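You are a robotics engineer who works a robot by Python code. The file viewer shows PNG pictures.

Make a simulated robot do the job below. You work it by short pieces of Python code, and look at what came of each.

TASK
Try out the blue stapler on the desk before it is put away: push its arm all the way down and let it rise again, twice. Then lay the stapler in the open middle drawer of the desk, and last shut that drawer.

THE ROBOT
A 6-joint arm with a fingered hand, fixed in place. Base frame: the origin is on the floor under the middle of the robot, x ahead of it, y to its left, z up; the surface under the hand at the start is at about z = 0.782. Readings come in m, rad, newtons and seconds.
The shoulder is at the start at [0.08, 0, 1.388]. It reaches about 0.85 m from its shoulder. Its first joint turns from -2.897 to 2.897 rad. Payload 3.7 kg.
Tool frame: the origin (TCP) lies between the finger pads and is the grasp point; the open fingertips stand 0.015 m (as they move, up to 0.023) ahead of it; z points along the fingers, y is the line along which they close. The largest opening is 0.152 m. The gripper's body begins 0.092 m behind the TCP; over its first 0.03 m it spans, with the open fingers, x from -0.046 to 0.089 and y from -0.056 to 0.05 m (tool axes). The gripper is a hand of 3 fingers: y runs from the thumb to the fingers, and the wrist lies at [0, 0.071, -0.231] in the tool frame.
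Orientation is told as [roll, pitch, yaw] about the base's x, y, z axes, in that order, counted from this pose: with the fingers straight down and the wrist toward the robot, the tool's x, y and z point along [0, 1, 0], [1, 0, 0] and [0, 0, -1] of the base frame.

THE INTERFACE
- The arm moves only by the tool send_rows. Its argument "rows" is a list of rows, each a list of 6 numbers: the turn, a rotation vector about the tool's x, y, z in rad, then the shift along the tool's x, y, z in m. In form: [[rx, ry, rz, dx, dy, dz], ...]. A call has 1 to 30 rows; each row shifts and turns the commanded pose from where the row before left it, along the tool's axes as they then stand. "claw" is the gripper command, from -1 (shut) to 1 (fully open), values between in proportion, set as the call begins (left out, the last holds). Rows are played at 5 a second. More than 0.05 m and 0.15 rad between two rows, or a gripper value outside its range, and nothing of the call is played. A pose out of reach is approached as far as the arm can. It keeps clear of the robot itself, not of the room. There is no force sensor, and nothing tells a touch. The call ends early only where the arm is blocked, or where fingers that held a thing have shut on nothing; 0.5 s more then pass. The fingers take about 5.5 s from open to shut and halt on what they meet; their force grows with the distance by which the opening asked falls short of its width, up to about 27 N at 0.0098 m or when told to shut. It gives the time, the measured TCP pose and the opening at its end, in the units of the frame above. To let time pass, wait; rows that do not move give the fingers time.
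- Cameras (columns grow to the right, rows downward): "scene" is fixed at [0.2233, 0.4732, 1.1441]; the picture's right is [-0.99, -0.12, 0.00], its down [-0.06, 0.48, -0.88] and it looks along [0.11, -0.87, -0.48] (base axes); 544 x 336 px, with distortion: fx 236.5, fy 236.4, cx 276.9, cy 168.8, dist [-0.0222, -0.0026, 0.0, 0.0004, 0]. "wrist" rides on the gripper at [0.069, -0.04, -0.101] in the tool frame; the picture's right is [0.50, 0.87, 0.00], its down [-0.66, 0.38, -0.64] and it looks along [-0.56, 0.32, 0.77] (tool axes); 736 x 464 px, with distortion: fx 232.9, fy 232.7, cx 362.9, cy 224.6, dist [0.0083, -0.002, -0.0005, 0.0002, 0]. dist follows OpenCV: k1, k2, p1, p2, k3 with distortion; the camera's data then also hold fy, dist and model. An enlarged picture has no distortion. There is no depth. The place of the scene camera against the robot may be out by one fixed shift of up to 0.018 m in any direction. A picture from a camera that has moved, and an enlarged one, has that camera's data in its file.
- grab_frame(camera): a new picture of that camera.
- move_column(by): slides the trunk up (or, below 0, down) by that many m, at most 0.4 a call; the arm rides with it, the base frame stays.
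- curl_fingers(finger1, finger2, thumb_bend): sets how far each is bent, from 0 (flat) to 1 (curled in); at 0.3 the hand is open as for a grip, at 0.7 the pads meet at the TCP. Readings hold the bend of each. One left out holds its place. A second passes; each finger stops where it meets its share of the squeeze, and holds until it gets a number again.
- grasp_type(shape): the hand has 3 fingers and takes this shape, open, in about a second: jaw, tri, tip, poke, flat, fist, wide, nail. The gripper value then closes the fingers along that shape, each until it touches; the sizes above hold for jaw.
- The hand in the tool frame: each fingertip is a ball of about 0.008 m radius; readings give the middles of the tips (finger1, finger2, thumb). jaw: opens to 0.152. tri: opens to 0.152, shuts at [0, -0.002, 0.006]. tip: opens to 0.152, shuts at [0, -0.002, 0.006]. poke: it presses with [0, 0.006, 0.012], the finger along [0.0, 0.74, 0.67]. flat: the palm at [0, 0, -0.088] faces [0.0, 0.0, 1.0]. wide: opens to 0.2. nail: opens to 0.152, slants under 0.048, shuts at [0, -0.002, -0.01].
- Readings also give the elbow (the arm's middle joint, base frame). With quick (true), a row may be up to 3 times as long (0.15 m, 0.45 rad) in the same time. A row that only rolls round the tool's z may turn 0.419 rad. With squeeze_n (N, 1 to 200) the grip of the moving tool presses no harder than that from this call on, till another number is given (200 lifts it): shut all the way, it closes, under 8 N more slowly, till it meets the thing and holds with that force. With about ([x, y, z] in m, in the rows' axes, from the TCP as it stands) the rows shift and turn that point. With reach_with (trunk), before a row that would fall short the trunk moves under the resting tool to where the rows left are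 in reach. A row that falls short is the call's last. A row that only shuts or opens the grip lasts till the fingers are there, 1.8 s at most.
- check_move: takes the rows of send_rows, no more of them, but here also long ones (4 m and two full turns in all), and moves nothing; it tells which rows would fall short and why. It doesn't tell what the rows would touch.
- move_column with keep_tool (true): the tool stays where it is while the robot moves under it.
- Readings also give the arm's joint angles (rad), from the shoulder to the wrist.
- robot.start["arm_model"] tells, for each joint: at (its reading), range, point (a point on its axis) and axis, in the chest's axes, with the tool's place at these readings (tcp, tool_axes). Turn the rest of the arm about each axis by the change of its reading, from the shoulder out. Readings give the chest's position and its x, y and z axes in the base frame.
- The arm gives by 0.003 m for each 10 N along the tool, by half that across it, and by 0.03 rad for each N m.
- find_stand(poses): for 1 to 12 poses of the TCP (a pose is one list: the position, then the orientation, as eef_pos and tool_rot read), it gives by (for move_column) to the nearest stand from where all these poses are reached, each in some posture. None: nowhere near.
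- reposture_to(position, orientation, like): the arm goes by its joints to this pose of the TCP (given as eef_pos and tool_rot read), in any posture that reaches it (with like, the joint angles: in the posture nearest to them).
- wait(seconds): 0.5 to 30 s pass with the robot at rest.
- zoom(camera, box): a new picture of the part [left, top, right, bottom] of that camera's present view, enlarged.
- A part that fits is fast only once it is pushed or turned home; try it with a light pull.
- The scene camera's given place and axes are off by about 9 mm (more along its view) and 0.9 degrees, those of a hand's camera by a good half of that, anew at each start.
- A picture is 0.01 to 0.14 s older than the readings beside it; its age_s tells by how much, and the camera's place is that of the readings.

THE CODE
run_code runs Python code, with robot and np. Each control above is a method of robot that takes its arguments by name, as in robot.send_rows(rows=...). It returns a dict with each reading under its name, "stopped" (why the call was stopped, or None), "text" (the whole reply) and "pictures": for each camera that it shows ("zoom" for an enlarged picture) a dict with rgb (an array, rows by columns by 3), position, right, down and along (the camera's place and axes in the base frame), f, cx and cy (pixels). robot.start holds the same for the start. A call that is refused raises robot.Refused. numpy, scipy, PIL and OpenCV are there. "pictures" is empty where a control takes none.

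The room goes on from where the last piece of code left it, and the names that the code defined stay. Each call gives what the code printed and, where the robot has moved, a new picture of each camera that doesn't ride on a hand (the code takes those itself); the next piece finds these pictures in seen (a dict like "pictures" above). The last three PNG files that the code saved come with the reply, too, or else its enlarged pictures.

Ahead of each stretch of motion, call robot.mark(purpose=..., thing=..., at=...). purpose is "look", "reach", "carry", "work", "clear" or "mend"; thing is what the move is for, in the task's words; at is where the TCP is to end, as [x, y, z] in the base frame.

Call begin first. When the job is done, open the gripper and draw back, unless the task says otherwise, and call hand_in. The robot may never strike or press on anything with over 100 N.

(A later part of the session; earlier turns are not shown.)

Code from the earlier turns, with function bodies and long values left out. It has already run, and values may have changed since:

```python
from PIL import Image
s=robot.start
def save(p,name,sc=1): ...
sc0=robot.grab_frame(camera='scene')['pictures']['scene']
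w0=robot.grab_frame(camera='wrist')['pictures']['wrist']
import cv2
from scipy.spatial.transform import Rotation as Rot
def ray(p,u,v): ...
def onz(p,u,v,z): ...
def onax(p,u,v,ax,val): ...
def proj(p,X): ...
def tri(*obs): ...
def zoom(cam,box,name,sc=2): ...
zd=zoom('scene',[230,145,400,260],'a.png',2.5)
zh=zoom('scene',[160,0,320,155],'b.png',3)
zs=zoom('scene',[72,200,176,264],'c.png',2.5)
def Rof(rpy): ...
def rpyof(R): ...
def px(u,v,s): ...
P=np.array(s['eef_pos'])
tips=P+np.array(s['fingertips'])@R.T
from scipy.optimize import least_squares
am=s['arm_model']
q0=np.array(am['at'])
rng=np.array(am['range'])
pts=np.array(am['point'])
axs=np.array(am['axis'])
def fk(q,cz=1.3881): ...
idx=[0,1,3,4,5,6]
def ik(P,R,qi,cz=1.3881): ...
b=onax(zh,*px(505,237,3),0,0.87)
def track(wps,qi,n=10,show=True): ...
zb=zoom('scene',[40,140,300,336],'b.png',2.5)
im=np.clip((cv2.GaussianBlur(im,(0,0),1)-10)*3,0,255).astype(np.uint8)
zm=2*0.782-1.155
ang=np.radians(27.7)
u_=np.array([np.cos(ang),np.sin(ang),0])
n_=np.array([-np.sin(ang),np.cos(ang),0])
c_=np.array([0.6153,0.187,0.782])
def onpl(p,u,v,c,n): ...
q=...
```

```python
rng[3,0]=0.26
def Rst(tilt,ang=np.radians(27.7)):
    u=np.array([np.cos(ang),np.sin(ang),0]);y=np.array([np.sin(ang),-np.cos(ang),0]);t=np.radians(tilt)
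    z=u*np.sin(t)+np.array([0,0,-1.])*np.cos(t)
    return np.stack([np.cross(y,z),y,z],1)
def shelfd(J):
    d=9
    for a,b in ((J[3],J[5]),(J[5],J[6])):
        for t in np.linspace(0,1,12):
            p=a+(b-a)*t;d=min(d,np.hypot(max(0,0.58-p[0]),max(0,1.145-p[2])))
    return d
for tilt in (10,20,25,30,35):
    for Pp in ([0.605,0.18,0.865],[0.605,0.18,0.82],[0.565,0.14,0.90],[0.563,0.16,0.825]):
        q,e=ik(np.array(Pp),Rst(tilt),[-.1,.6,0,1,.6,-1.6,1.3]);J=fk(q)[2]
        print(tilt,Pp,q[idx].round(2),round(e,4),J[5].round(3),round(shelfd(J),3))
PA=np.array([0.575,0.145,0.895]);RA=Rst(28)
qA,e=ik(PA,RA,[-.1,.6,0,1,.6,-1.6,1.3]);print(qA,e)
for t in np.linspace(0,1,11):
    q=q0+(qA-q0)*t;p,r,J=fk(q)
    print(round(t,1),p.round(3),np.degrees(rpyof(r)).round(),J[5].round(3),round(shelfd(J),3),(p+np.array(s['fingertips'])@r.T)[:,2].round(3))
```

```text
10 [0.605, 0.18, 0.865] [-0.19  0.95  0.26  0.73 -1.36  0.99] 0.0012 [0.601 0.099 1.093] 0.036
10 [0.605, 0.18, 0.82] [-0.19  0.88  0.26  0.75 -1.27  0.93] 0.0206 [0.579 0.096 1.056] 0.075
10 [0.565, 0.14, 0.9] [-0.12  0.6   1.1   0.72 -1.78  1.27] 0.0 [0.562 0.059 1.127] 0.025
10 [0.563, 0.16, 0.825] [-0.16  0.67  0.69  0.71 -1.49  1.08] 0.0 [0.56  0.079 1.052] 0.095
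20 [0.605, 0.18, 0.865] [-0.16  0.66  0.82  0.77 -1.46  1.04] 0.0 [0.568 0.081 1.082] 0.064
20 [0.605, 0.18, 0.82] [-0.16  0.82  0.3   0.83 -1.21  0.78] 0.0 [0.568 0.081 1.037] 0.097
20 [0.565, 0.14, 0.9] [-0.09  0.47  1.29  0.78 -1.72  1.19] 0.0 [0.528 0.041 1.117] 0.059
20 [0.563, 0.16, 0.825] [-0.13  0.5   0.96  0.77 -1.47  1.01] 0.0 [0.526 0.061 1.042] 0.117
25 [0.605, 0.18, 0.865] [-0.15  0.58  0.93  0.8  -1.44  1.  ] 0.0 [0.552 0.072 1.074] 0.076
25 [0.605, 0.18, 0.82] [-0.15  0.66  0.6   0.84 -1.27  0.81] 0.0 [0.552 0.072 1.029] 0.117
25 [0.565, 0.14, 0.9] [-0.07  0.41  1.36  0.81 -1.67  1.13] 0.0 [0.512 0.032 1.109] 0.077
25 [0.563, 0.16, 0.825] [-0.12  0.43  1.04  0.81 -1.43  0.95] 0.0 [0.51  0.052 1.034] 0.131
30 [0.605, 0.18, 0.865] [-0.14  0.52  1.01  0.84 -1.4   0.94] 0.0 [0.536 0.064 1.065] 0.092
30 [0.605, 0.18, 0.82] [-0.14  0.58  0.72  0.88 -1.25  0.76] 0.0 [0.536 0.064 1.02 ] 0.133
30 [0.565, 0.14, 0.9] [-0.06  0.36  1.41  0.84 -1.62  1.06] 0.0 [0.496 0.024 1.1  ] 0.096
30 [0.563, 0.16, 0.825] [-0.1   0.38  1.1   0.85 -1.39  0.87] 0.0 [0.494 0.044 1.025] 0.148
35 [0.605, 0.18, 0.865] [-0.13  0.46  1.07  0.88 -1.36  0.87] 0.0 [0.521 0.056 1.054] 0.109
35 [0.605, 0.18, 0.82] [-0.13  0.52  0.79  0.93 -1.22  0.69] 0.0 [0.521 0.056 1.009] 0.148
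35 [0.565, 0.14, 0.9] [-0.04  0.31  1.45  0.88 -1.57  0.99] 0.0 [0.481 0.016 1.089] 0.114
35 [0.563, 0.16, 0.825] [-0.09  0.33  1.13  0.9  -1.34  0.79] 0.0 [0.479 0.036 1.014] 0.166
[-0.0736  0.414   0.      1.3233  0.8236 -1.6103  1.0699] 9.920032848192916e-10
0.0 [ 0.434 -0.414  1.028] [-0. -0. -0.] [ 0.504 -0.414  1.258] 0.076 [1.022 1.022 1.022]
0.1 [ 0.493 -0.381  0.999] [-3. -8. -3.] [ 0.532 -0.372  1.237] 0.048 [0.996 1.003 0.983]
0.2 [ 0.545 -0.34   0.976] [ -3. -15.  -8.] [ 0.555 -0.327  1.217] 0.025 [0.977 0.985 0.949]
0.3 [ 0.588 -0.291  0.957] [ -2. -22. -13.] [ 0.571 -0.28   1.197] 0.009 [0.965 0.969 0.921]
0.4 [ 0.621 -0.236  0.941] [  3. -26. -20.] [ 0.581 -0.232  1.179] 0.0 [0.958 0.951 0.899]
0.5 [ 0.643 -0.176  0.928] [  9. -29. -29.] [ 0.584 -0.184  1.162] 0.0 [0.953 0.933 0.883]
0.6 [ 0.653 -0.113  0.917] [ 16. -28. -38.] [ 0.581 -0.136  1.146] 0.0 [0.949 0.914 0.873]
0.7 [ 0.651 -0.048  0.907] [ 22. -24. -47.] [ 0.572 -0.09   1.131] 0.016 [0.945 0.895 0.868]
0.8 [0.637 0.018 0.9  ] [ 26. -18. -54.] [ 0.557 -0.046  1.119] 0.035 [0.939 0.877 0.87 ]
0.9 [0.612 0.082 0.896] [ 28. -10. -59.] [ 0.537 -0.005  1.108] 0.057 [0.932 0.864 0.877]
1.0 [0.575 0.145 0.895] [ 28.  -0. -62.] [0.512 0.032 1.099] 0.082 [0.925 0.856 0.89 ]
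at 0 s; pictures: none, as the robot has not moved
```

```python
from scipy.spatial.transform import Slerp
cmd={'P':np.array(s['eef_pos']),'R':Rof(s['tool_rot'])}
def mkrows(poses,start=None):
    Pc,Rc=start or (cmd['P'],cmd['R']);rows=[]
    for Pn,Rn in poses:
        rows.append(np.r_[Rot.from_matrix(Rc.T@Rn).as_rotvec(),Rc.T@(np.array(Pn)-Pc)].tolist());Pc,Rc=np.array(Pn),Rn
    return rows
def ease(n,a=0.2):
    t=(np.arange(n)+.5)/n;v=np.minimum(1,np.minimum(t,1-t)/a+0.1);return np.cumsum(v)/v.sum()
def bez(C,t):
    C=[np.array(c,float) for c in C]
    while len(C)>1: C=[a*(1-t)+b*t for a,b in zip(C[:-1],C[1:])]
    return C[0]
def sim(poses,q,cz=1.3881,step=1):
    for i,(p,r) in enumerate(poses):
        q,e=ik(p,r,q,cz);J=fk(q,cz)[2]
        if i%step==0 or i==len(poses)-1: print(i,p.round(3),np.degrees(rpyof(r)).round(),q[idx].round(2),'e',round(e,4),'elb',J[3].round(2),'wr',J[5].round(3),'shelf',round(shelfd(J),3))
    return q
PA=np.array([0.575,0.145,0.905]);RA=Rst(25);eA=np.degrees(rpyof(RA))
poses=[(bez([cmd['P'],[0.52,-0.30,1.005],[0.54,-0.05,0.94],PA],t),Rof(np.radians(bez([[0,0,0],[-14,-25,-8],[15,-25,-40],eA],t)))) for t in ease(26)]
q=sim(poses,q0)
rows=mkrows(poses);print(np.linalg.norm(np.array(rows)[:,:3],axis=1).max(),np.linalg.norm(np.array(rows)[:,3:],axis=1).max())
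print(robot.check_move(rows=rows)['text'])
```

```text
0 [ 0.436 -0.412  1.026] [-0. -1. -0.] [ 0.77  1.21  0.32 -0.51 -2.01 -0.87] e 0.0016 elb [ 0.32 -0.23  1.3 ] wr [ 0.505 -0.412  1.257] shelf 0.075
1 [ 0.44  -0.406  1.025] [-1. -2. -1.] [ 0.76  1.21  0.33 -0.49 -2.01 -0.85] e 0.0065 elb [ 0.32 -0.23  1.3 ] wr [ 0.509 -0.408  1.256] shelf 0.071
2 [ 0.447 -0.396  1.023] [-2. -4. -1.] [ 0.75  1.2   0.35 -0.47 -2.01 -0.81] e 0.0134 elb [ 0.32 -0.22  1.3 ] wr [ 0.514 -0.401  1.254] shelf 0.066
3 [ 0.455 -0.381  1.02 ] [-3. -6. -3.] [ 0.72  1.18  0.36 -0.43 -2.01 -0.76] e 0.0222 elb [ 0.33 -0.22  1.29] wr [ 0.522 -0.391  1.25 ] shelf 0.058
4 [ 0.465 -0.362  1.016] [-3. -9. -4.] [ 0.7   1.17  0.38 -0.38 -2.01 -0.68] e 0.0324 elb [ 0.33 -0.21  1.29] wr [ 0.531 -0.377  1.244] shelf 0.049
5 [ 0.474 -0.341  1.011] [ -4. -11.  -6.] [ 0.67  1.15  0.39 -0.33 -2.01 -0.6 ] e 0.0421 elb [ 0.34 -0.2   1.28] wr [ 0.541 -0.362  1.238] shelf 0.039
6 [ 0.483 -0.319  1.006] [ -4. -13.  -9.] [ 0.63  1.13  0.4  -0.28 -2.01 -0.52] e 0.051 elb [ 0.34 -0.19  1.28] wr [ 0.551 -0.345  1.231] shelf 0.029
7 [ 0.491 -0.296  1.001] [ -3. -15. -11.] [ 0.6   1.12  0.4  -0.23 -2.01 -0.43] e 0.0591 elb [ 0.35 -0.18  1.27] wr [ 0.562 -0.326  1.223] shelf 0.018
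8 [ 0.498 -0.271  0.995] [ -2. -16. -14.] [ 0.56  1.1   0.41 -0.17 -2.01 -0.34] e 0.0661 elb [ 0.35 -0.17  1.26] wr [ 0.572 -0.306  1.214] shelf 0.008
9 [ 0.505 -0.246  0.99 ] [ -1. -17. -17.] [ 0.52  1.08  0.43 -0.11 -2.01 -0.25] e 0.0722 elb [ 0.36 -0.16  1.26] wr [ 0.581 -0.284  1.205] shelf 0.0
10 [ 0.512 -0.22   0.983] [  0. -18. -20.] [ 0.47  1.05  0.46 -0.05 -2.01 -0.15] e 0.0772 elb [ 0.36 -0.14  1.25] wr [ 0.589 -0.261  1.196] shelf 0.0
11 [ 0.518 -0.193  0.977] [  2. -19. -23.] [ 0.43  1.    0.51  0.01 -2.01 -0.05] e 0.0809 elb [ 0.36 -0.13  1.23] wr [ 0.594 -0.236  1.185] shelf 0.0
12 [ 0.524 -0.165  0.971] [  3. -19. -26.] [ 0.38  0.94  0.6   0.08 -2.01  0.05] e 0.0831 elb [ 0.35 -0.11  1.22] wr [ 0.596 -0.209  1.172] shelf 0.0
13 [ 0.529 -0.137  0.964] [  5. -19. -29.] [ 0.33  0.81  0.8   0.16 -2.01  0.17] e 0.0829 elb [ 0.34 -0.09  1.18] wr [ 0.585 -0.175  1.155] shelf 0.0
14 [ 0.534 -0.108  0.958] [  7. -18. -32.] [ 0.28  0.61  1.13  0.24 -2.01  0.32] e 0.078 elb [ 0.3  -0.06  1.13] wr [ 0.55  -0.134  1.139] shelf 0.031
15 [ 0.539 -0.08   0.951] [ 10. -17. -36.] [ 0.23  0.54  1.26  0.32 -2.01  0.45] e 0.0689 elb [ 0.28 -0.05  1.11] wr [ 0.535 -0.105  1.137] shelf 0.046
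16 [ 0.544 -0.051  0.945] [ 12. -16. -39.] [ 0.18  0.5   1.33  0.4  -2.01  0.57] e 0.057 elb [ 0.27 -0.03  1.1 ] wr [ 0.528 -0.082  1.138] shelf 0.052
17 [ 0.548 -0.022  0.939] [ 14. -15. -43.] [ 0.14  0.48  1.38  0.47 -2.01  0.69] e 0.0424 elb [ 0.27 -0.03  1.1 ] wr [ 0.524 -0.062  1.141] shelf 0.056
18 [0.553 0.007 0.932] [ 16. -13. -46.] [ 0.1   0.46  1.42  0.55 -2.01  0.8 ] e 0.0254 elb [ 0.26 -0.02  1.1 ] wr [ 0.522 -0.044  1.145] shelf 0.058
19 [0.557 0.036 0.926] [ 18. -11. -50.] [ 0.07  0.46  1.44  0.61 -2.01  0.9 ] e 0.0062 elb [ 0.26 -0.01  1.1 ] wr [ 0.521 -0.03   1.15 ] shelf 0.059
20 [0.562 0.065 0.92 ] [ 20.  -9. -53.] [ 0.03  0.45  1.43  0.67 -1.95  0.98] e 0.0 elb [ 0.26 -0.01  1.1 ] wr [ 0.521 -0.013  1.145] shelf 0.059
21 [0.566 0.092 0.915] [ 22.  -6. -56.] [-0.01  0.45  1.4   0.71 -1.86  1.04] e 0.0 elb [0.26 0.   1.1 ] wr [0.521 0.004 1.135] shelf 0.06
22 [0.57  0.113 0.911] [ 23.  -4. -59.] [-0.04  0.45  1.37  0.75 -1.78  1.08] e 0.0 elb [0.26 0.01 1.1 ] wr [0.521 0.018 1.127] shelf 0.062
23 [0.572 0.129 0.908] [ 24.  -2. -60.] [-0.06  0.45  1.35  0.78 -1.72  1.11] e 0.0 elb [0.26 0.01 1.1 ] wr [0.521 0.027 1.121] shelf 0.064
24 [0.574 0.14  0.906] [ 25.  -1. -62.] [-0.08  0.45  1.33  0.8  -1.68  1.13] e 0.0 elb [0.26 0.01 1.1 ] wr [0.521 0.034 1.116] shelf 0.065
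25 [0.575 0.145 0.905] [ 25.   0. -62.] [-0.08  0.45  1.32  0.81 -1.66  1.13] e 0.0 elb [0.26 0.02 1.1 ] wr [0.522 0.037 1.114] shelf 0.066
0.07526963252133688 0.03005282277735666
would fall short: row 2, 3, 4, 5, 6, 7, 8, 9, 10, 11, 12, 13, 14, 15, 16, 17, 18, 19, 20, 21, 22, 23, 24, 25 (row 2: joint 5 at its end (1 is at the shoulder); short by 0.008 m and 0.035 rad; another posture of the arm reaches the last pose; with reach_with the robot looks for a place from which the rows are in reach)
fingertips at the last pose, as now bent (base frame): [[0.656, 0.14, 0.93], [0.539, 0.079, 0.868], [0.539, 0.221, 0.899]]
at 0 s; pictures: scene
```

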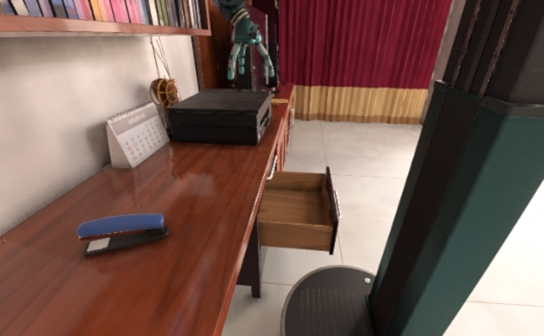

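```python
def boxd(p,lo,hi):
    d=np.maximum(np.maximum(np.array(lo)-p,p-np.array(hi)),-9)
    return np.linalg.norm(np.maximum(d,0))+min(d.max(),0)
tipsopen=np.array(s['fingertips'])
def pen_in(q,p,r,J):
    T=p+tipsopen@r.T
    return [max(0,0.075-shelfd(J))]+[max(0,0.05-boxd(t,[0.39,-0.72,0.7],[0.77,-0.32,0.93])) for t in T]+[max(0,t[0]-0.70) for t in T]+[max(0,0.87-t[2]) for t in T]
def planq(qa,qb,pen,cz=1.3881,n=16,nc=3):
    ts=np.linspace(0,1,n+1)
    def ctrl(x):
        C=[qa]
        for k in range(nc):
            q=np.zeros(7);q[idx]=x[6*k:6*k+6];C.append(q)
        return C+[qb]
    def f(x):
        C=ctrl(x);res=[];prev=None
        for t in ts:
            q=bez(C,t);p,r,J=fk(q,cz)
            if prev is not None:
                res+=list(p-prev[0])+list(0.2*Rot.from_matrix(r@prev[1].T).as_rotvec())+list(0.05*(q-prev[2]))
                res+=[10*v for v in pen(q,p,r,J)]+[3*max(0,-2.01+min(0.05,t*0.5)-q[5]),3*max(0,min(0.45,0.3+t*2)-q[3])]
            prev=(p,r,q)
        return np.array(res)
    x0=np.concatenate([(qa+(qb-qa)*(k+1)/(nc+1))[idx] for k in range(nc)])
    return ctrl(least_squares(f,x0,max_nfev=60).x)
PA=np.array([0.58,0.15,0.905]);RA=Rst(28)
qA,e=ik(PA,RA,qA)
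C=planq(q0,qA,pen_in)
off=cmd['P']-fk(q0)[0]
poses=[(fk(bez(C,t))[0]+off*(1-t),Rot.from_matrix(fk(bez(C,t))[1]).as_matrix()) for t in ease(27)]
q=sim(poses,q0)
rows=mkrows(poses);print(np.linalg.norm(np.array(rows)[:,:3],axis=1).max(),np.linalg.norm(np.array(rows)[:,3:],axis=1).max())
print(robot.check_move(rows=rows)['text'])
```

```text
0 [ 0.441 -0.415  1.027] [ 0. -2. -0.] [ 0.78  1.25  0.26 -0.49 -1.97 -0.86] e 0.0003 elb [ 0.32 -0.23  1.31] wr [ 0.504 -0.415  1.26 ] shelf 0.076
1 [ 0.455 -0.413  1.029] [ 1. -5. -0.] [ 0.78  1.24  0.28 -0.44 -1.96 -0.86] e 0.0 elb [ 0.32 -0.23  1.31] wr [ 0.504 -0.417  1.265] shelf 0.076
2 [ 0.474 -0.41   1.031] [  2. -10.  -0.] [ 0.78  1.22  0.36 -0.37 -1.96 -0.86] e 0.0 elb [ 0.32 -0.23  1.3 ] wr [ 0.503 -0.417  1.27 ] shelf 0.077
3 [ 0.497 -0.404  1.033] [  3. -16.  -1.] [ 0.78  1.19  0.43 -0.27 -1.96 -0.85] e 0.0 elb [ 0.31 -0.23  1.29] wr [ 0.502 -0.417  1.274] shelf 0.078
4 [ 0.522 -0.393  1.035] [  6. -22.  -3.] [ 0.78  1.16  0.51 -0.16 -1.95 -0.82] e 0.0 elb [ 0.31 -0.23  1.28] wr [ 0.5   -0.415  1.274] shelf 0.08
5 [ 0.545 -0.378  1.035] [  9. -28.  -6.] [ 0.78  1.12  0.57 -0.04 -1.95 -0.78] e 0.0 elb [ 0.31 -0.23  1.27] wr [ 0.498 -0.411  1.269] shelf 0.082
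6 [ 0.563 -0.361  1.033] [ 13. -32.  -9.] [ 0.77  1.08  0.64  0.06 -1.95 -0.73] e 0.0 elb [ 0.31 -0.22  1.26] wr [ 0.497 -0.404  1.261] shelf 0.083
7 [ 0.578 -0.341  1.029] [ 18. -35. -14.] [ 0.76  1.03  0.7   0.16 -1.95 -0.67] e 0.0 elb [ 0.31 -0.21  1.24] wr [ 0.497 -0.395  1.25 ] shelf 0.083
8 [ 0.59  -0.319  1.023] [ 23. -36. -19.] [ 0.74  0.98  0.76  0.25 -1.95 -0.6 ] e 0.0 elb [ 0.3  -0.2   1.23] wr [ 0.497 -0.383  1.236] shelf 0.083
9 [ 0.6   -0.295  1.015] [ 28. -36. -24.] [ 0.72  0.92  0.82  0.34 -1.96 -0.52] e 0.0 elb [ 0.3  -0.19  1.21] wr [ 0.498 -0.369  1.221] shelf 0.08
10 [ 0.607 -0.27   1.006] [ 32. -36. -28.] [ 0.7   0.87  0.88  0.41 -1.96 -0.44] e 0.0 elb [ 0.3  -0.18  1.19] wr [ 0.499 -0.351  1.206] shelf 0.077
11 [ 0.612 -0.243  0.996] [ 36. -34. -33.] [ 0.67  0.81  0.94  0.48 -1.96 -0.34] e 0.0 elb [ 0.29 -0.17  1.18] wr [ 0.5   -0.331  1.191] shelf 0.075
12 [ 0.615 -0.215  0.986] [ 38. -32. -37.] [ 0.63  0.75  1.01  0.54 -1.96 -0.24] e 0.0 elb [ 0.29 -0.15  1.16] wr [ 0.501 -0.308  1.176] shelf 0.075
13 [ 0.616 -0.185  0.975] [ 40. -30. -40.] [ 0.59  0.69  1.07  0.59 -1.95 -0.14] e 0.0 elb [ 0.28 -0.14  1.15] wr [ 0.502 -0.283  1.163] shelf 0.075
14 [ 0.616 -0.155  0.965] [ 41. -27. -43.] [ 0.55  0.63  1.14  0.64 -1.94 -0.03] e 0.0 elb [ 0.28 -0.12  1.13] wr [ 0.502 -0.256  1.152] shelf 0.077
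15 [ 0.613 -0.124  0.955] [ 41. -24. -45.] [ 0.5   0.58  1.2   0.68 -1.93  0.09] e 0.0 elb [ 0.27 -0.1   1.12] wr [ 0.502 -0.228  1.142] shelf 0.078
16 [ 0.61  -0.093  0.946] [ 41. -21. -47.] [ 0.44  0.53  1.26  0.71 -1.92  0.21] e 0.0 elb [ 0.26 -0.09  1.11] wr [ 0.501 -0.198  1.134] shelf 0.08
17 [ 0.605 -0.062  0.939] [ 40. -19. -49.] [ 0.38  0.48  1.32  0.73 -1.89  0.33] e 0.0 elb [ 0.26 -0.07  1.1 ] wr [ 0.5   -0.168  1.128] shelf 0.082
18 [ 0.6   -0.031  0.932] [ 39. -16. -51.] [ 0.32  0.44  1.37  0.75 -1.87  0.45] e 0.0 elb [ 0.25 -0.06  1.1 ] wr [ 0.499 -0.137  1.123] shelf 0.084
19 [ 0.595 -0.001  0.927] [ 38. -13. -53.] [ 0.25  0.41  1.41  0.77 -1.84  0.57] e 0.0 elb [ 0.24 -0.04  1.09] wr [ 0.498 -0.107  1.12 ] shelf 0.086
20 [0.59  0.03  0.922] [ 36. -11. -55.] [ 0.18  0.39  1.43  0.78 -1.8   0.69] e 0.0 elb [ 0.24 -0.03  1.09] wr [ 0.498 -0.077  1.118] shelf 0.086
21 [0.586 0.06  0.918] [ 35.  -8. -57.] [ 0.11  0.38  1.44  0.79 -1.76  0.8 ] e 0.0 elb [ 0.24 -0.02  1.08] wr [ 0.5   -0.048  1.116] shelf 0.086
22 [0.583 0.089 0.914] [ 33.  -6. -59.] [ 0.05  0.39  1.43  0.8  -1.72  0.9 ] e 0.0 elb [ 0.24 -0.01  1.09] wr [ 0.503 -0.02   1.114] shelf 0.083
23 [0.582 0.113 0.911] [ 31.  -3. -60.] [-0.01  0.4   1.4   0.81 -1.68  0.98] e 0.0 elb [0.24 0.   1.09] wr [0.507 0.003 1.112] shelf 0.08
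24 [0.581 0.131 0.908] [ 30.  -2. -61.] [-0.04  0.41  1.37  0.82 -1.65  1.04] e 0.0 elb [0.25 0.01 1.09] wr [0.512 0.02  1.11 ] shelf 0.077
25 [0.58  0.144 0.906] [ 29.  -1. -62.] [-0.07  0.43  1.34  0.82 -1.63  1.08] e 0.0 elb [0.25 0.01 1.09] wr [0.515 0.031 1.109] shelf 0.074
26 [0.58  0.15  0.905] [ 28.  -0. -62.] [-0.08  0.43  1.33  0.82 -1.62  1.1 ] e 0.0 elb [0.25 0.01 1.09] wr [0.517 0.037 1.109] shelf 0.073
0.11733691916411731 0.03240152964631293
every row is in reach
fingertips at the last pose, as now bent (base frame): [[0.66, 0.145, 0.934], [0.546, 0.085, 0.865], [0.544, 0.227, 0.899]]
at 0 s; pictures: scene
```

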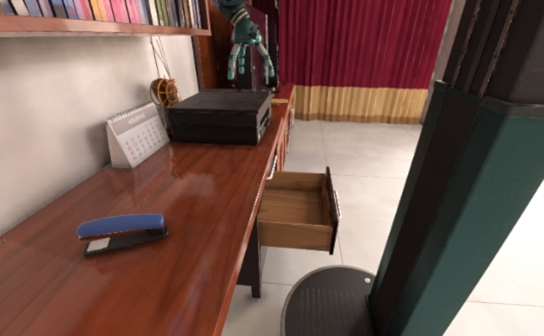

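```python
body=np.array([[0,0.05,-0.09],[0,0.045,-0.14],[0.04,0.035,-0.1],[-0.04,0.035,-0.1],[0.089,-0.04,-0.11],[0.07,-0.04,-0.15],[0,0.075,-0.17]])
def bodyd(p,r):
    B=p+body@r.T
    return np.hypot(np.maximum(0,0.58-B[:,0]),np.maximum(0,1.14-B[:,2])).min()
print([round(bodyd(*p),3) for p in poses])
def pen2(q,p,r,J): return pen_in(q,p,r,J)+[max(0,0.045-bodyd(p,r))]
C=planq(q0,qA,pen2)
poses=[(fk(bez(C,t))[0]+off*(1-t),Rot.from_matrix(fk(bez(C,t))[1]).as_matrix()) for t in ease(27)]
q=sim(poses,q0,step=2);print([round(bodyd(*p),3) for p in poses])
rows=mkrows(poses);print(np.linalg.norm(np.array(rows)[:,:3],axis=1).max(),np.linalg.norm(np.array(rows)[:,3:],axis=1).max())
print(robot.check_move(rows=rows)['text'])
```

```text
[np.float64(0.07), np.float64(0.066), np.float64(0.062), np.float64(0.057), np.float64(0.046), np.float64(0.034), np.float64(0.024), np.float64(0.02), np.float64(0.022), np.float64(0.025), np.float64(0.03), np.float64(0.035), np.float64(0.034), np.float64(0.036), np.float64(0.043), np.float64(0.051), np.float64(0.059), np.float64(0.067), np.float64(0.073), np.float64(0.078), np.float64(0.083), np.float64(0.084), np.float64(0.08), np.float64(0.077), np.float64(0.076), np.float64(0.075), np.float64(0.074)]
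0 [ 0.439 -0.415  1.027] [ 1. -2. -0.] [ 0.78  1.25  0.26 -0.47 -1.97 -0.86] e 0.0003 elb [ 0.32 -0.24  1.31] wr [ 0.5   -0.419  1.26 ] shelf 0.08
2 [ 0.467 -0.414  1.028] [  5. -13.  -3.] [ 0.82  1.22  0.36 -0.3  -1.96 -0.87] e 0.0 elb [ 0.31 -0.24  1.3 ] wr [ 0.485 -0.434  1.268] shelf 0.095
4 [ 0.51  -0.404  1.034] [ 12. -27.  -9.] [ 0.86  1.14  0.52 -0.03 -1.95 -0.83] e 0.0 elb [ 0.29 -0.25  1.28] wr [ 0.464 -0.446  1.267] shelf 0.116
6 [ 0.548 -0.377  1.037] [ 23. -37. -19.] [ 0.87  1.04  0.68  0.24 -1.95 -0.73] e 0.0 elb [ 0.28 -0.24  1.24] wr [ 0.45  -0.44   1.248] shelf 0.128
8 [ 0.575 -0.335  1.029] [ 35. -40. -31.] [ 0.84  0.91  0.84  0.44 -1.95 -0.58] e 0.0 elb [ 0.27 -0.22  1.21] wr [ 0.449 -0.414  1.22 ] shelf 0.12
10 [ 0.593 -0.28   1.013] [ 43. -37. -40.] [ 0.78  0.78  0.99  0.58 -1.96 -0.39] e 0.0 elb [ 0.27 -0.19  1.17] wr [ 0.456 -0.372  1.19 ] shelf 0.11
12 [ 0.603 -0.218  0.992] [ 47. -32. -46.] [ 0.69  0.66  1.13  0.68 -1.96 -0.18] e 0.0 elb [ 0.26 -0.15  1.14] wr [ 0.466 -0.318  1.164] shelf 0.105
14 [ 0.605 -0.152  0.97 ] [ 46. -26. -49.] [ 0.57  0.56  1.25  0.73 -1.94  0.05] e 0.0 elb [ 0.26 -0.11  1.12] wr [ 0.477 -0.257  1.145] shelf 0.1
16 [ 0.603 -0.087  0.952] [ 43. -20. -51.] [ 0.44  0.47  1.36  0.76 -1.9   0.29] e 0.0 elb [ 0.25 -0.08  1.1 ] wr [ 0.485 -0.192  1.134] shelf 0.095
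18 [ 0.598 -0.025  0.938] [ 40. -15. -54.] [ 0.3   0.42  1.43  0.77 -1.85  0.52] e 0.0 elb [ 0.24 -0.05  1.09] wr [ 0.492 -0.128  1.128] shelf 0.09
20 [0.593 0.035 0.927] [ 36. -11. -57.] [ 0.16  0.39  1.46  0.77 -1.78  0.75] e 0.0 elb [ 0.24 -0.03  1.09] wr [ 0.498 -0.067  1.124] shelf 0.084
22 [0.588 0.093 0.918] [ 32.  -6. -60.] [ 0.03  0.4   1.43  0.79 -1.71  0.94] e 0.0 elb [ 0.24 -0.    1.09] wr [ 0.506 -0.012  1.119] shelf 0.078
24 [0.583 0.133 0.909] [ 29.  -2. -62.] [-0.05  0.42  1.37  0.81 -1.65  1.05] e 0.0 elb [0.25 0.01 1.09] wr [0.513 0.023 1.113] shelf 0.074
26 [0.58  0.15  0.905] [ 28.  -0. -62.] [-0.08  0.43  1.33  0.82 -1.62  1.1 ] e 0.0 elb [0.25 0.01 1.09] wr [0.517 0.037 1.109] shelf 0.073
[np.float64(0.073), np.float64(0.075), np.float64(0.077), np.float64(0.077), np.float64(0.069), np.float64(0.061), np.float64(0.054), np.float64(0.048), np.float64(0.045), np.float64(0.046), np.float64(0.046), np.float64(0.048), np.float64(0.053), np.float64(0.06), np.float64(0.064), np.float64(0.066), np.float64(0.068), np.float64(0.071), np.float64(0.073), np.float64(0.075), np.float64(0.077), np.float64(0.076), np.float64(0.074), np.float64(0.073), np.float64(0.073), np.float64(0.074), np.float64(0.074)]
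0.14980131793050427 0.03476647479723099
every row is in reach
fingertips at the last pose, as now bent (base frame): [[0.66, 0.145, 0.933], [0.546, 0.085, 0.865], [0.545, 0.227, 0.899]]
at 0 s; pictures: scene
```

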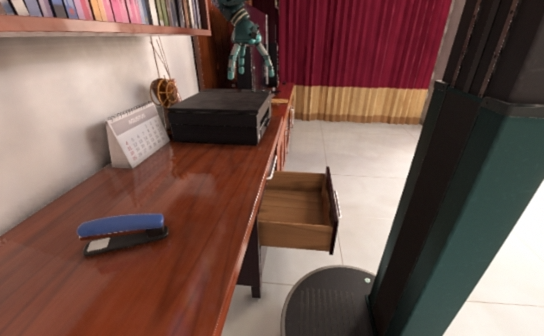

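```python
log=[]
def go(poses,**kw):
    global last
    r=robot.send_rows(rows=mkrows(poses),**kw);last=r
    cmd['P'],cmd['R']=np.array(poses[-1][0]),poses[-1][1]
    print(r['text']);
    print('stopped',r['stopped'],'| meas-cmd',np.array(r['eef_pos'])-cmd['P'],Rot.from_matrix(Rof(r['tool_rot'])@cmd['R'].T).as_rotvec())
    log.append(r);return r
def wrist(name,sc=1.8):
    p=robot.grab_frame(camera='wrist')['pictures']['wrist'];save(p,name,sc);return p
poses=[(fk(bez(C,t))[0]+off*(1-t),Rot.from_matrix(fk(bez(C,t))[1]).as_matrix()) for t in ease(29)]
robot.mark(purpose='reach',thing='blue stapler',at=PA.tolist())
r1=go(poses,claw=-1)
w1=wrist('a.png')
z1=zoom('scene',[50,150,220,265],'b.png',2.5)
```

```text
time: 6.3
eef_pos: [0.581, 0.1529, 0.9031]
tool_rot: [0.492, -0.001, -1.088]
finger_gap: 0.0
shape: jaw
bend: [0.7, 0.7, 0.7]
fingertips: [[0.0058, 0.0038, 0.0079], [-0.0071, 0.0035, 0.0072], [0.0, -0.0079, 0.0073]]
joint angles: [-0.091, 0.435, 0.0, 1.323, 0.822, -1.607, 1.094]
elbow: [0.2573, 0.016, 1.0948]
joints allow a turn about the tool's z of: [1.745, -4.363]
trunk travel left (down, up): [-0.748, 0.092]
chest position: [0.0, 0.0001, 1.3883]
chest axes: [[1.0, 0.0, 0.0], [0.0, 1.0, -0.0001], [0.0, 0.0001, 1.0]]
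stopped None | meas-cmd [ 0.001   0.0029 -0.0019] [ 0.0007 -0.0034 -0.0007]
at 6 s; pictures: scene, a.png, b.png
```

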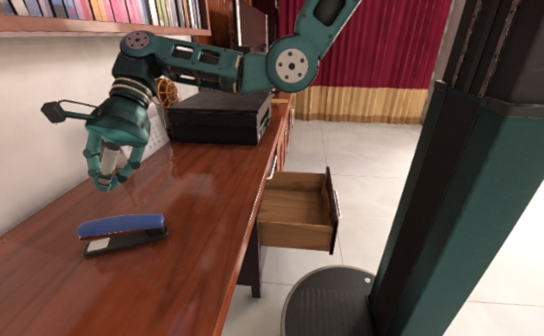

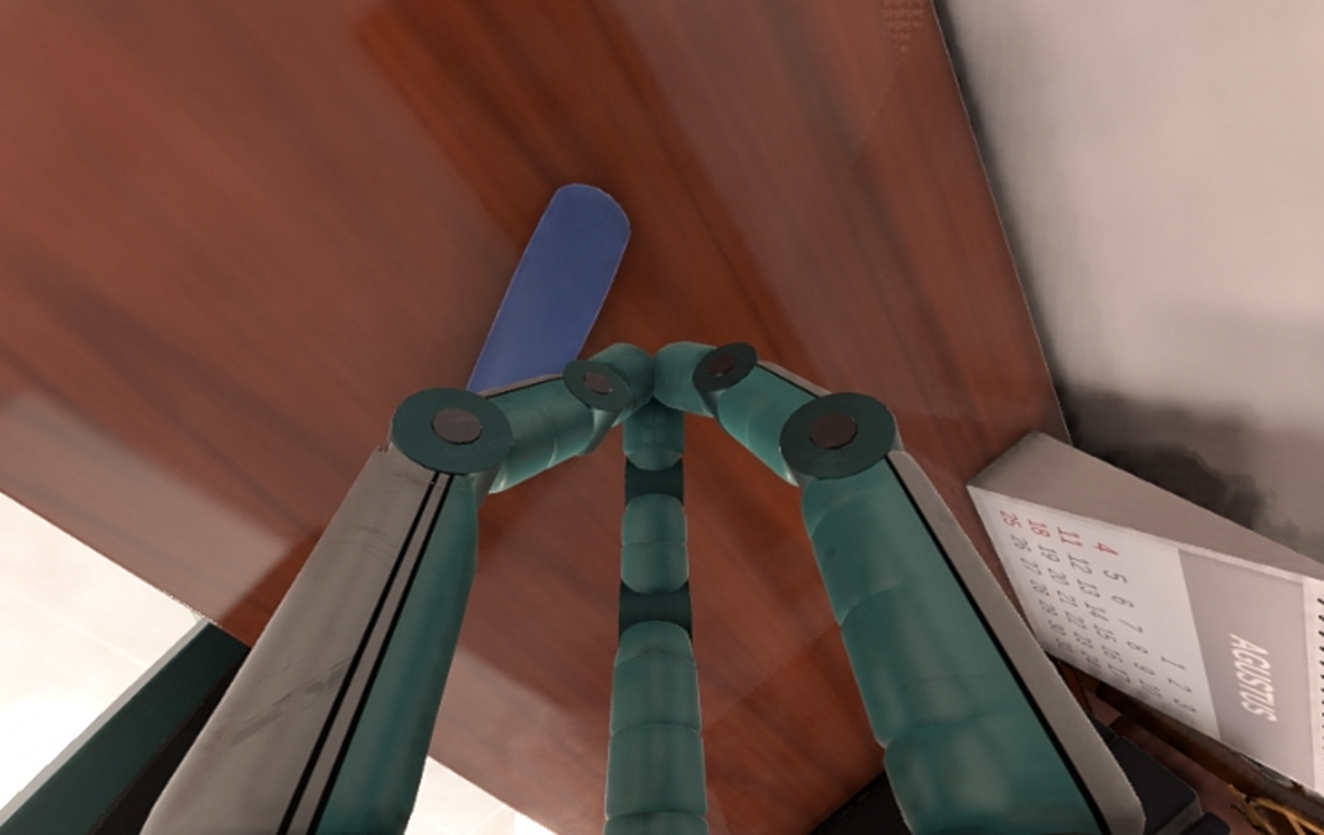

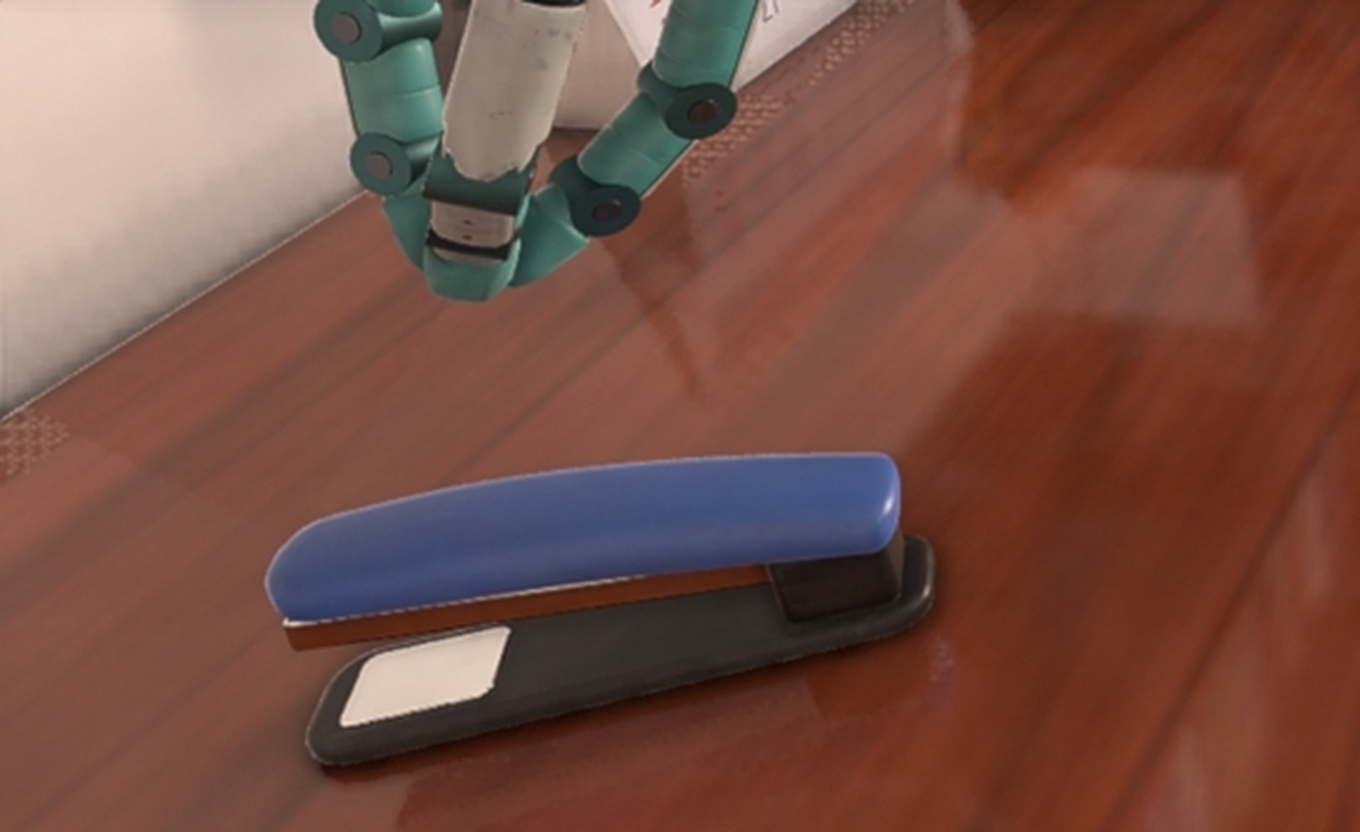

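```python
z1b=zoom('scene',[35,20,325,200],'a.png',3)
z1c=zoom('scene',[70,125,185,196],'b.png',2.5)
w1z=zoom('wrist',[210,90,510,280],'c.png',2)
P1=np.array(r1['eef_pos']);R1=Rof(r1['tool_rot']);T1=P1+np.array(r1['fingertips'])@R1.T
print((proj(z1c,T1)+.5)*2.5,(proj(w1z,T1)+.5)*2)
print(R1.T@(w1['position']-P1), R1.T@w1['along'])
J=fk(np.array(r1['joint angles']))[2];print(fk(np.array(r1['joint angles']))[0]);print((proj(z1b,J[[3,5]])+.5)*3, (proj(z1b,w1['position'])+.5)*3)
```

```text
[[402.6585 769.3041]
 [497.4392 783.9926]
 [427.9654 813.0094]] [[794.8948 551.4613]
 [738.6227 628.3457]
 [683.5314 548.8468]]
[ 0.0696 -0.0389 -0.1015] [-0.5582  0.3219  0.7648]
[0.5816 0.1532 0.9045]
[[1435.672   311.3486]
 [ 658.2619  263.1301]] [[193.4147 643.3481]]
at 6 s; pictures: a.png, b.png, c.png
```

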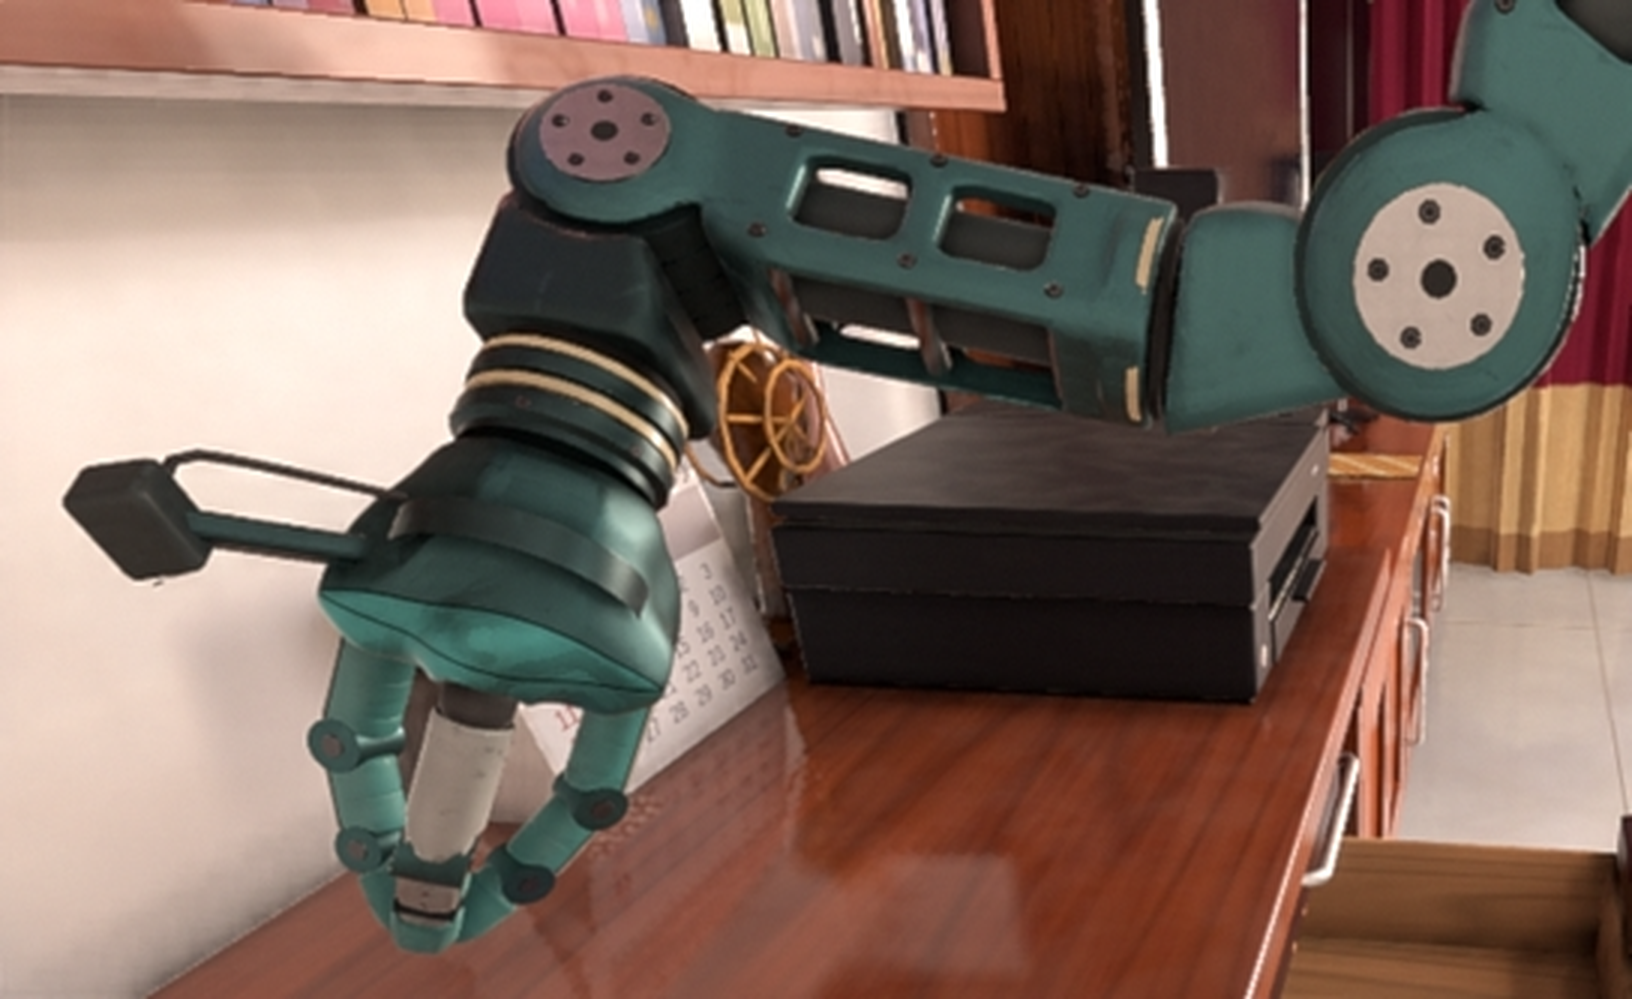

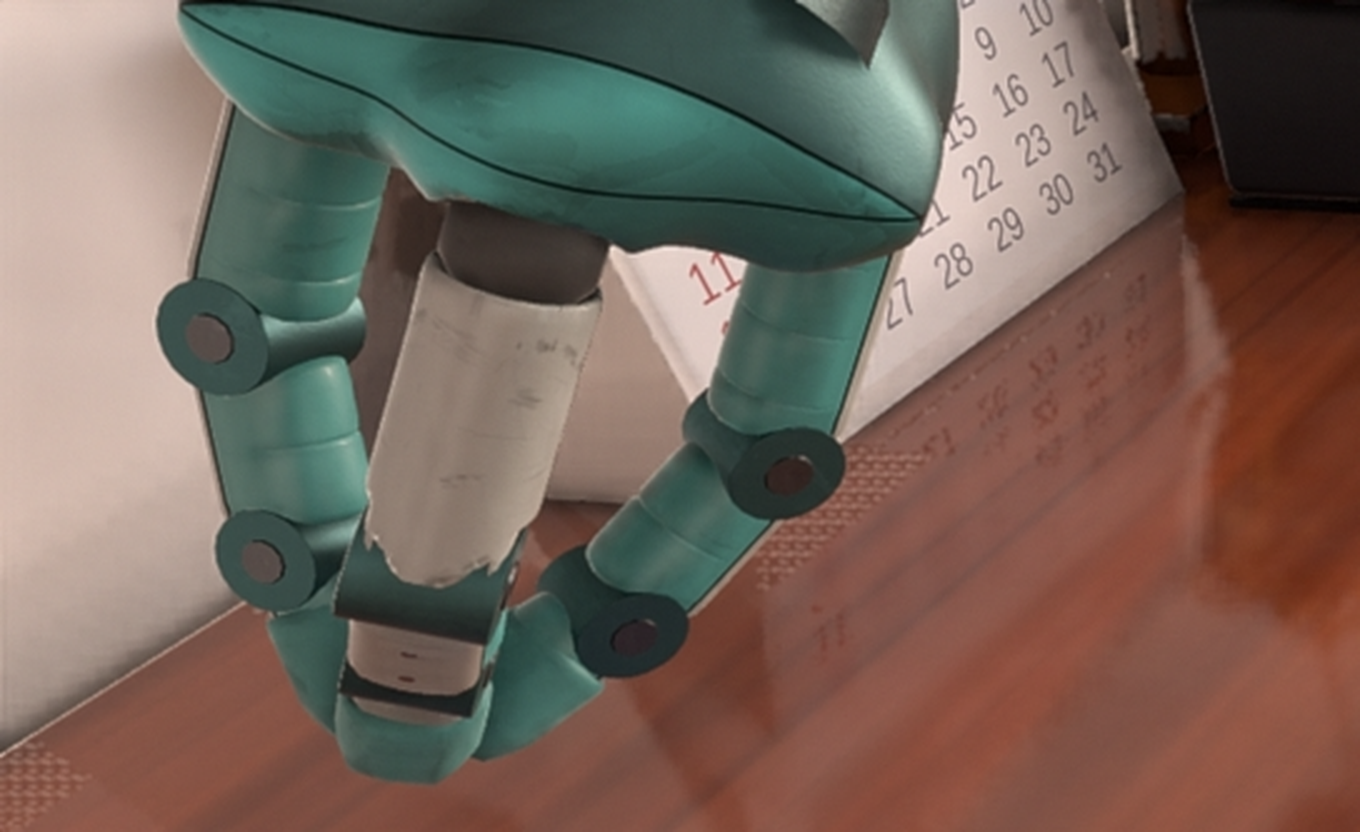

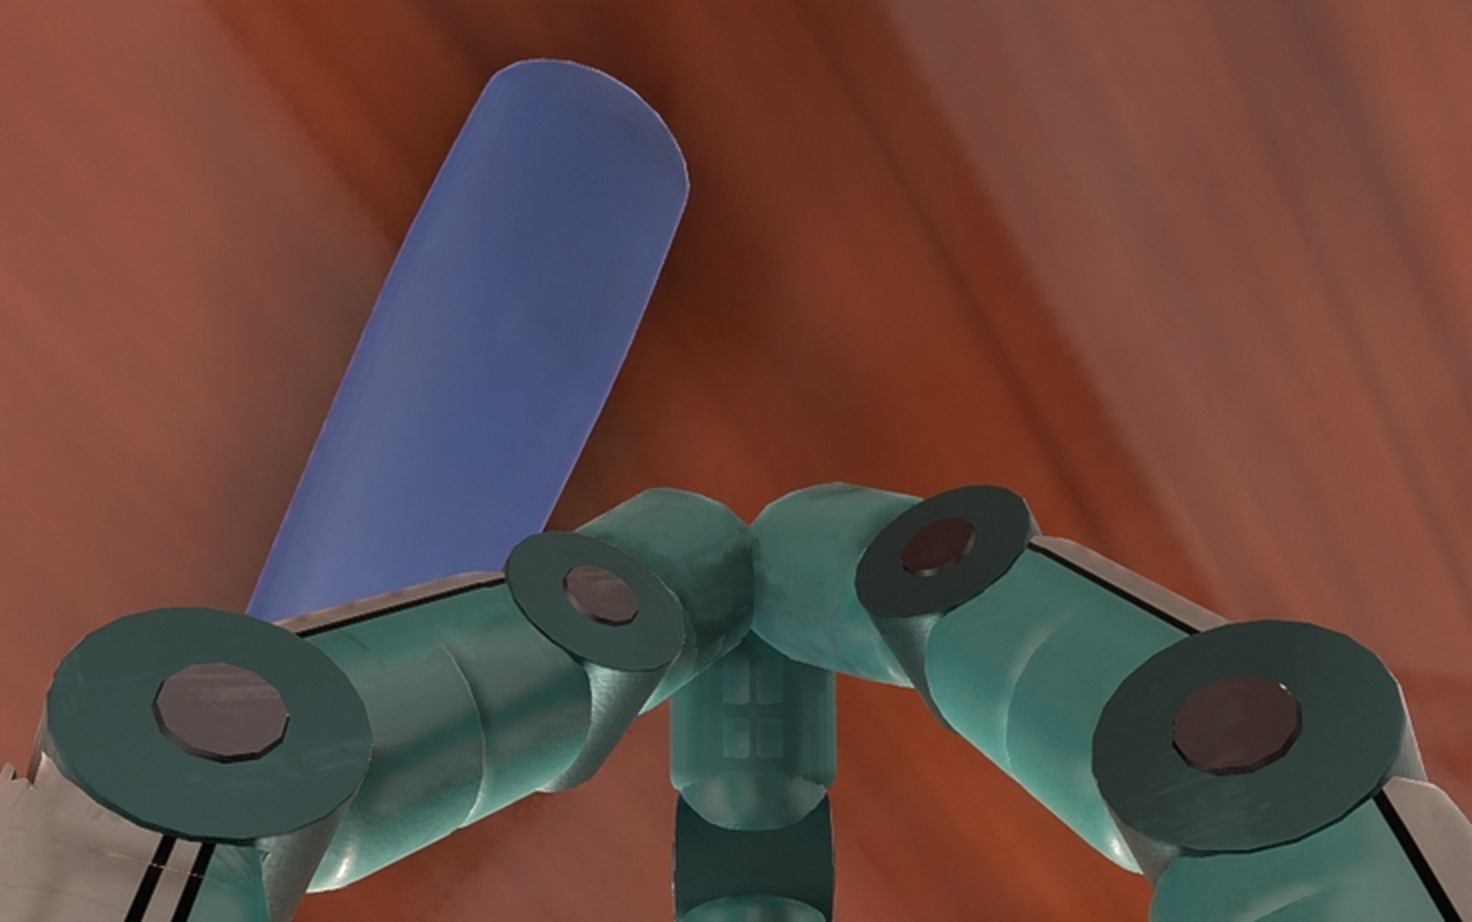

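```python
def fkax(q,i):
    Rm=np.eye(3)
    for k in range(i):
        if k!=2: Rm=Rm@Rot.from_rotvec(axs[k]/np.linalg.norm(axs[k])*(q[k]-q0[k])).as_matrix()
    return Rm@axs[i]
def corr(p,x):
    A=np.stack([p['right'],p['down'],p['along']],1);A2=A@Rot.from_rotvec(x[3:6]).as_matrix()
    d=dict(p);d.update(position=np.array(p['position'])+A@x[:3],right=A2[:,0],down=A2[:,1],along=A2[:,2]);return d
def isscene(p): return np.linalg.norm(np.array(p['position'])-sc0['position'])<1e-3
q1=np.array(r1['joint angles']);J1=fk(q1)[2]+(P1-fk(q1)[0]);J0=fk(q0)[2]+(P-fk(q0)[0])
free={'pinA':[(z1c,209,338,2.5),(w1z,1237,724,2)],'pinB':[(z1c,262,562,2.5),(w1z,938,545,2)],
 'calF':[(zb,543,119,2.5),(w1,967,485,1.8)],'calB':[(zb,458,114,2.5),(w1,1035,431,1.8)],
 'dfo':[(zd,778,156,2.5),(w0,267,158,1.6)],'dfi':[(zd,758,156,2.5),(w0,278,163,1.6)],
 'deskc':[(zh,1090,757,3),(w0,381,366,1.6)],'prF':[(zh,1016,590,3),(w0,390,464,1.6)],'prB':[(zh,603,579,3),(w0,667,543,1.6)],
 'dfloor':[(zd,722,342,2.5),(w0,347,140,1.6)],'dside':[(zd,748,206,2.5),(w0,301,155,1.6)]}
names=list(free)
X0=np.array([tri(*[(p,*px(u,v,k)) for p,u,v,k in free[n]])[0] for n in names])
def ba(x,show=False):
    xs,xw=x[:6],x[6:12];oe,ow,zdk=x[12:15];X=dict(zip(names,x[15:].reshape(-1,3)));res=[]
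    def ob(p,u,v,k,Xp,sig,nm=''):
        o,r=ray(corr(p,xs if isscene(p) else xw),*px(u,v,k));d=Xp-o;e=d-r*(d@r)
        if show: print(nm,(e*1000).round(1))
        res.extend(e/np.hypot(sig,0.002*np.linalg.norm(d)))
    for n in names:
        for o in free[n]: ob(*o,X[n],0.0005 if 'pin' in n else 0.002,n)
    for t,(u,v) in zip(tips,[(761,502),(829,469),(1018,488)]): ob(zh,u,v,3,t,0.002,'tip0')
    ob(z1c,412,735,2.5,T1[2],0.0015,'thumb')
    ob(w1z,695,555,2,T1[2],0.0015,'wthumb');ob(w1z,810,555,2,T1[0],0.0015,'wf1');ob(w0,581,483,1.6,tips[1],0.003,'wf2')
    for n,(u,v) in (('pinA',(790,474)),('pinB',(634,636))):
        ob(z1c,u,v,2.5,P1+R1@((R1.T@(X[n]-P1))*[-1,1,1]),0.002,'mirror')
    ob(z1b,1439,278,3,J1[3]+oe*fkax(q1,3),0.002,'elbow');ob(z1b,604,131,3,J1[5]+ow*fkax(q1,5),0.002,'wr1');ob(zh,655,12,3,J0[5]+ow*fkax(q0,5),0.002,'wr0')
    ob(z1b,160,580,3,corr(w1,xw)['position'],0.005,'cam')
    for n in ('calF','calB','deskc'): res.append((X[n][2]-zdk)/0.002)
    res+=[(zdk-0.782)/0.004,(oe+0.04)/0.02,(ow+0.035)/0.02]
    res+=list(xs[:3]/0.01)+list(xs[3:]/0.01)+list(xw[:3]/0.004)+list(xw[3:]/0.006)
    if show:
        for n in names: print(n,X[n])
    return np.array(res)
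sol=least_squares(ba,np.r_[np.zeros(12),-0.04,-0.035,0.782,X0.ravel()]);ba(sol.x,True);print(sol.x[:15],sol.cost)
xs,xw=sol.x[:6],sol.x[6:12]
def cc(p): return corr(p,xs if isscene(p) else xw)
print(cc(sc0)['position'])
zdk=sol.x[14]
for n,(u,v) in dict(basefrontnear=(200,730),mid=(700,612),baserearnear=(1200,493)).items(): print(n,onz(cc(zs),*px(u,v,2.5),zdk))
for n,(u,v) in dict(a1=(198,668),a2=(470,606),a3=(508,481),a4=(250,537),rearfar=(1240,325)).items(): print(n,onz(cc(zs),*px(u,v,2.5),zdk+0.01))
for u,v in [(247,610),(370,315),(488,85),(600,70),(688,185),(620,370),(545,528)]: print(onz(cc(w1z),*px(u,v,2),zdk+0.052))
print(tri((cc(w1z),*px(600,70,2)),(cc(zs),*px(78,380,2.5))))
```

```text
pinA [-0.2 -0.5  0.4]
pinA [ 0.1  0.1 -0.1]
pinB [0.3 0.3 0.1]
pinB [-0.  -0.1  0. ]
calF [-0.7 -0.9  0.4]
calF [ 0.5  0.6 -0.4]
calB [-0.3 -0.7  0.8]
calB [ 0.2  0.5 -0.4]
dfo [-1.4 -0.3  0.9]
dfo [ 0.8  0.2 -0.5]
dfi [-2.1 -0.4  1.3]
dfi [ 1.2  0.2 -0.8]
deskc [ 0.4 -0.4  1.4]
deskc [-0.2  0.2 -0.2]
prF [-0.1 -0.   0. ]
prF [ 0.1  0.  -0. ]
prB [0.9 0.2 1.2]
prB [-0.4 -0.1 -0.6]
dfloor [ 0.7  0.1 -0.3]
dfloor [-0.4 -0.1  0.2]
dside [ 0.1  0.  -0.1]
dside [-0.1 -0.   0. ]
tip0 [-2.  -0.5 -0.8]
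tip0 [-0.3  0.1 -1.9]
tip0 [ 1.3  0.3 -0.9]
thumb [1.  1.  0.1]
wthumb [-1.  -0.5  0.1]
wf1 [-1.1 -0.7  0.1]
wf2 [ 0.2  1.3 -1.7]
mirror [0.9 0.3 0.7]
mirror [ 0.7  0.7 -0. ]
elbow [-0.8  0.  -0.6]
wr1 [ 0.  0. -1.]
wr0 [ 0.6  0.  -1.4]
cam [-2.3  0.1 -8.1]
pinA [0.6009 0.1456 0.9576]
pinB [0.5985 0.1556 0.9238]
calF [ 0.7468 -0.1108  0.7806]
calB [ 0.8178 -0.1116  0.7805]
dfo [ 0.0685 -0.6771  0.527 ]
dfi [ 0.0828 -0.6763  0.527 ]
deskc [ 0.332  -0.7254  0.7801]
prF [ 0.3885 -0.7018  0.9144]
prB [ 0.7168 -0.6968  0.9173]
dfloor [ 0.098  -0.6651  0.3617]
dside [ 0.0888 -0.6702  0.485 ]
[-0.0075  0.0136  0.0027 -0.001   0.0152  0.005  -0.0015 -0.0016  0.0044  0.0038  0.0025  0.0001 -0.0332 -0.0348  0.7805] 9.153544599053891
[0.2302 0.4783 1.1308]
basefrontnear [0.6125 0.2195 0.7805]
mid [0.5554 0.1909 0.7805]
baserearnear [0.4929 0.1594 0.7805]
a1 [0.6109 0.2168 0.7905]
a2 [0.5806 0.2018 0.7905]
a3 [0.5933 0.1781 0.7905]
a4 [0.6237 0.1931 0.7905]
rearfar [0.4987 0.1322 0.7905]
[0.5229 0.1824 0.8325]
[0.5669 0.2059 0.8325]
[0.6018 0.2214 0.8325]
[0.6171 0.2141 0.8325]
[0.6187 0.1935 0.8325]
[0.5929 0.1773 0.8325]
[0.5676 0.1644 0.8325]
(array([0.6141, 0.2121, 0.8405]), [0.0016, 0.0016])
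at 6 s; pictures: none, as the robot has not moved
```

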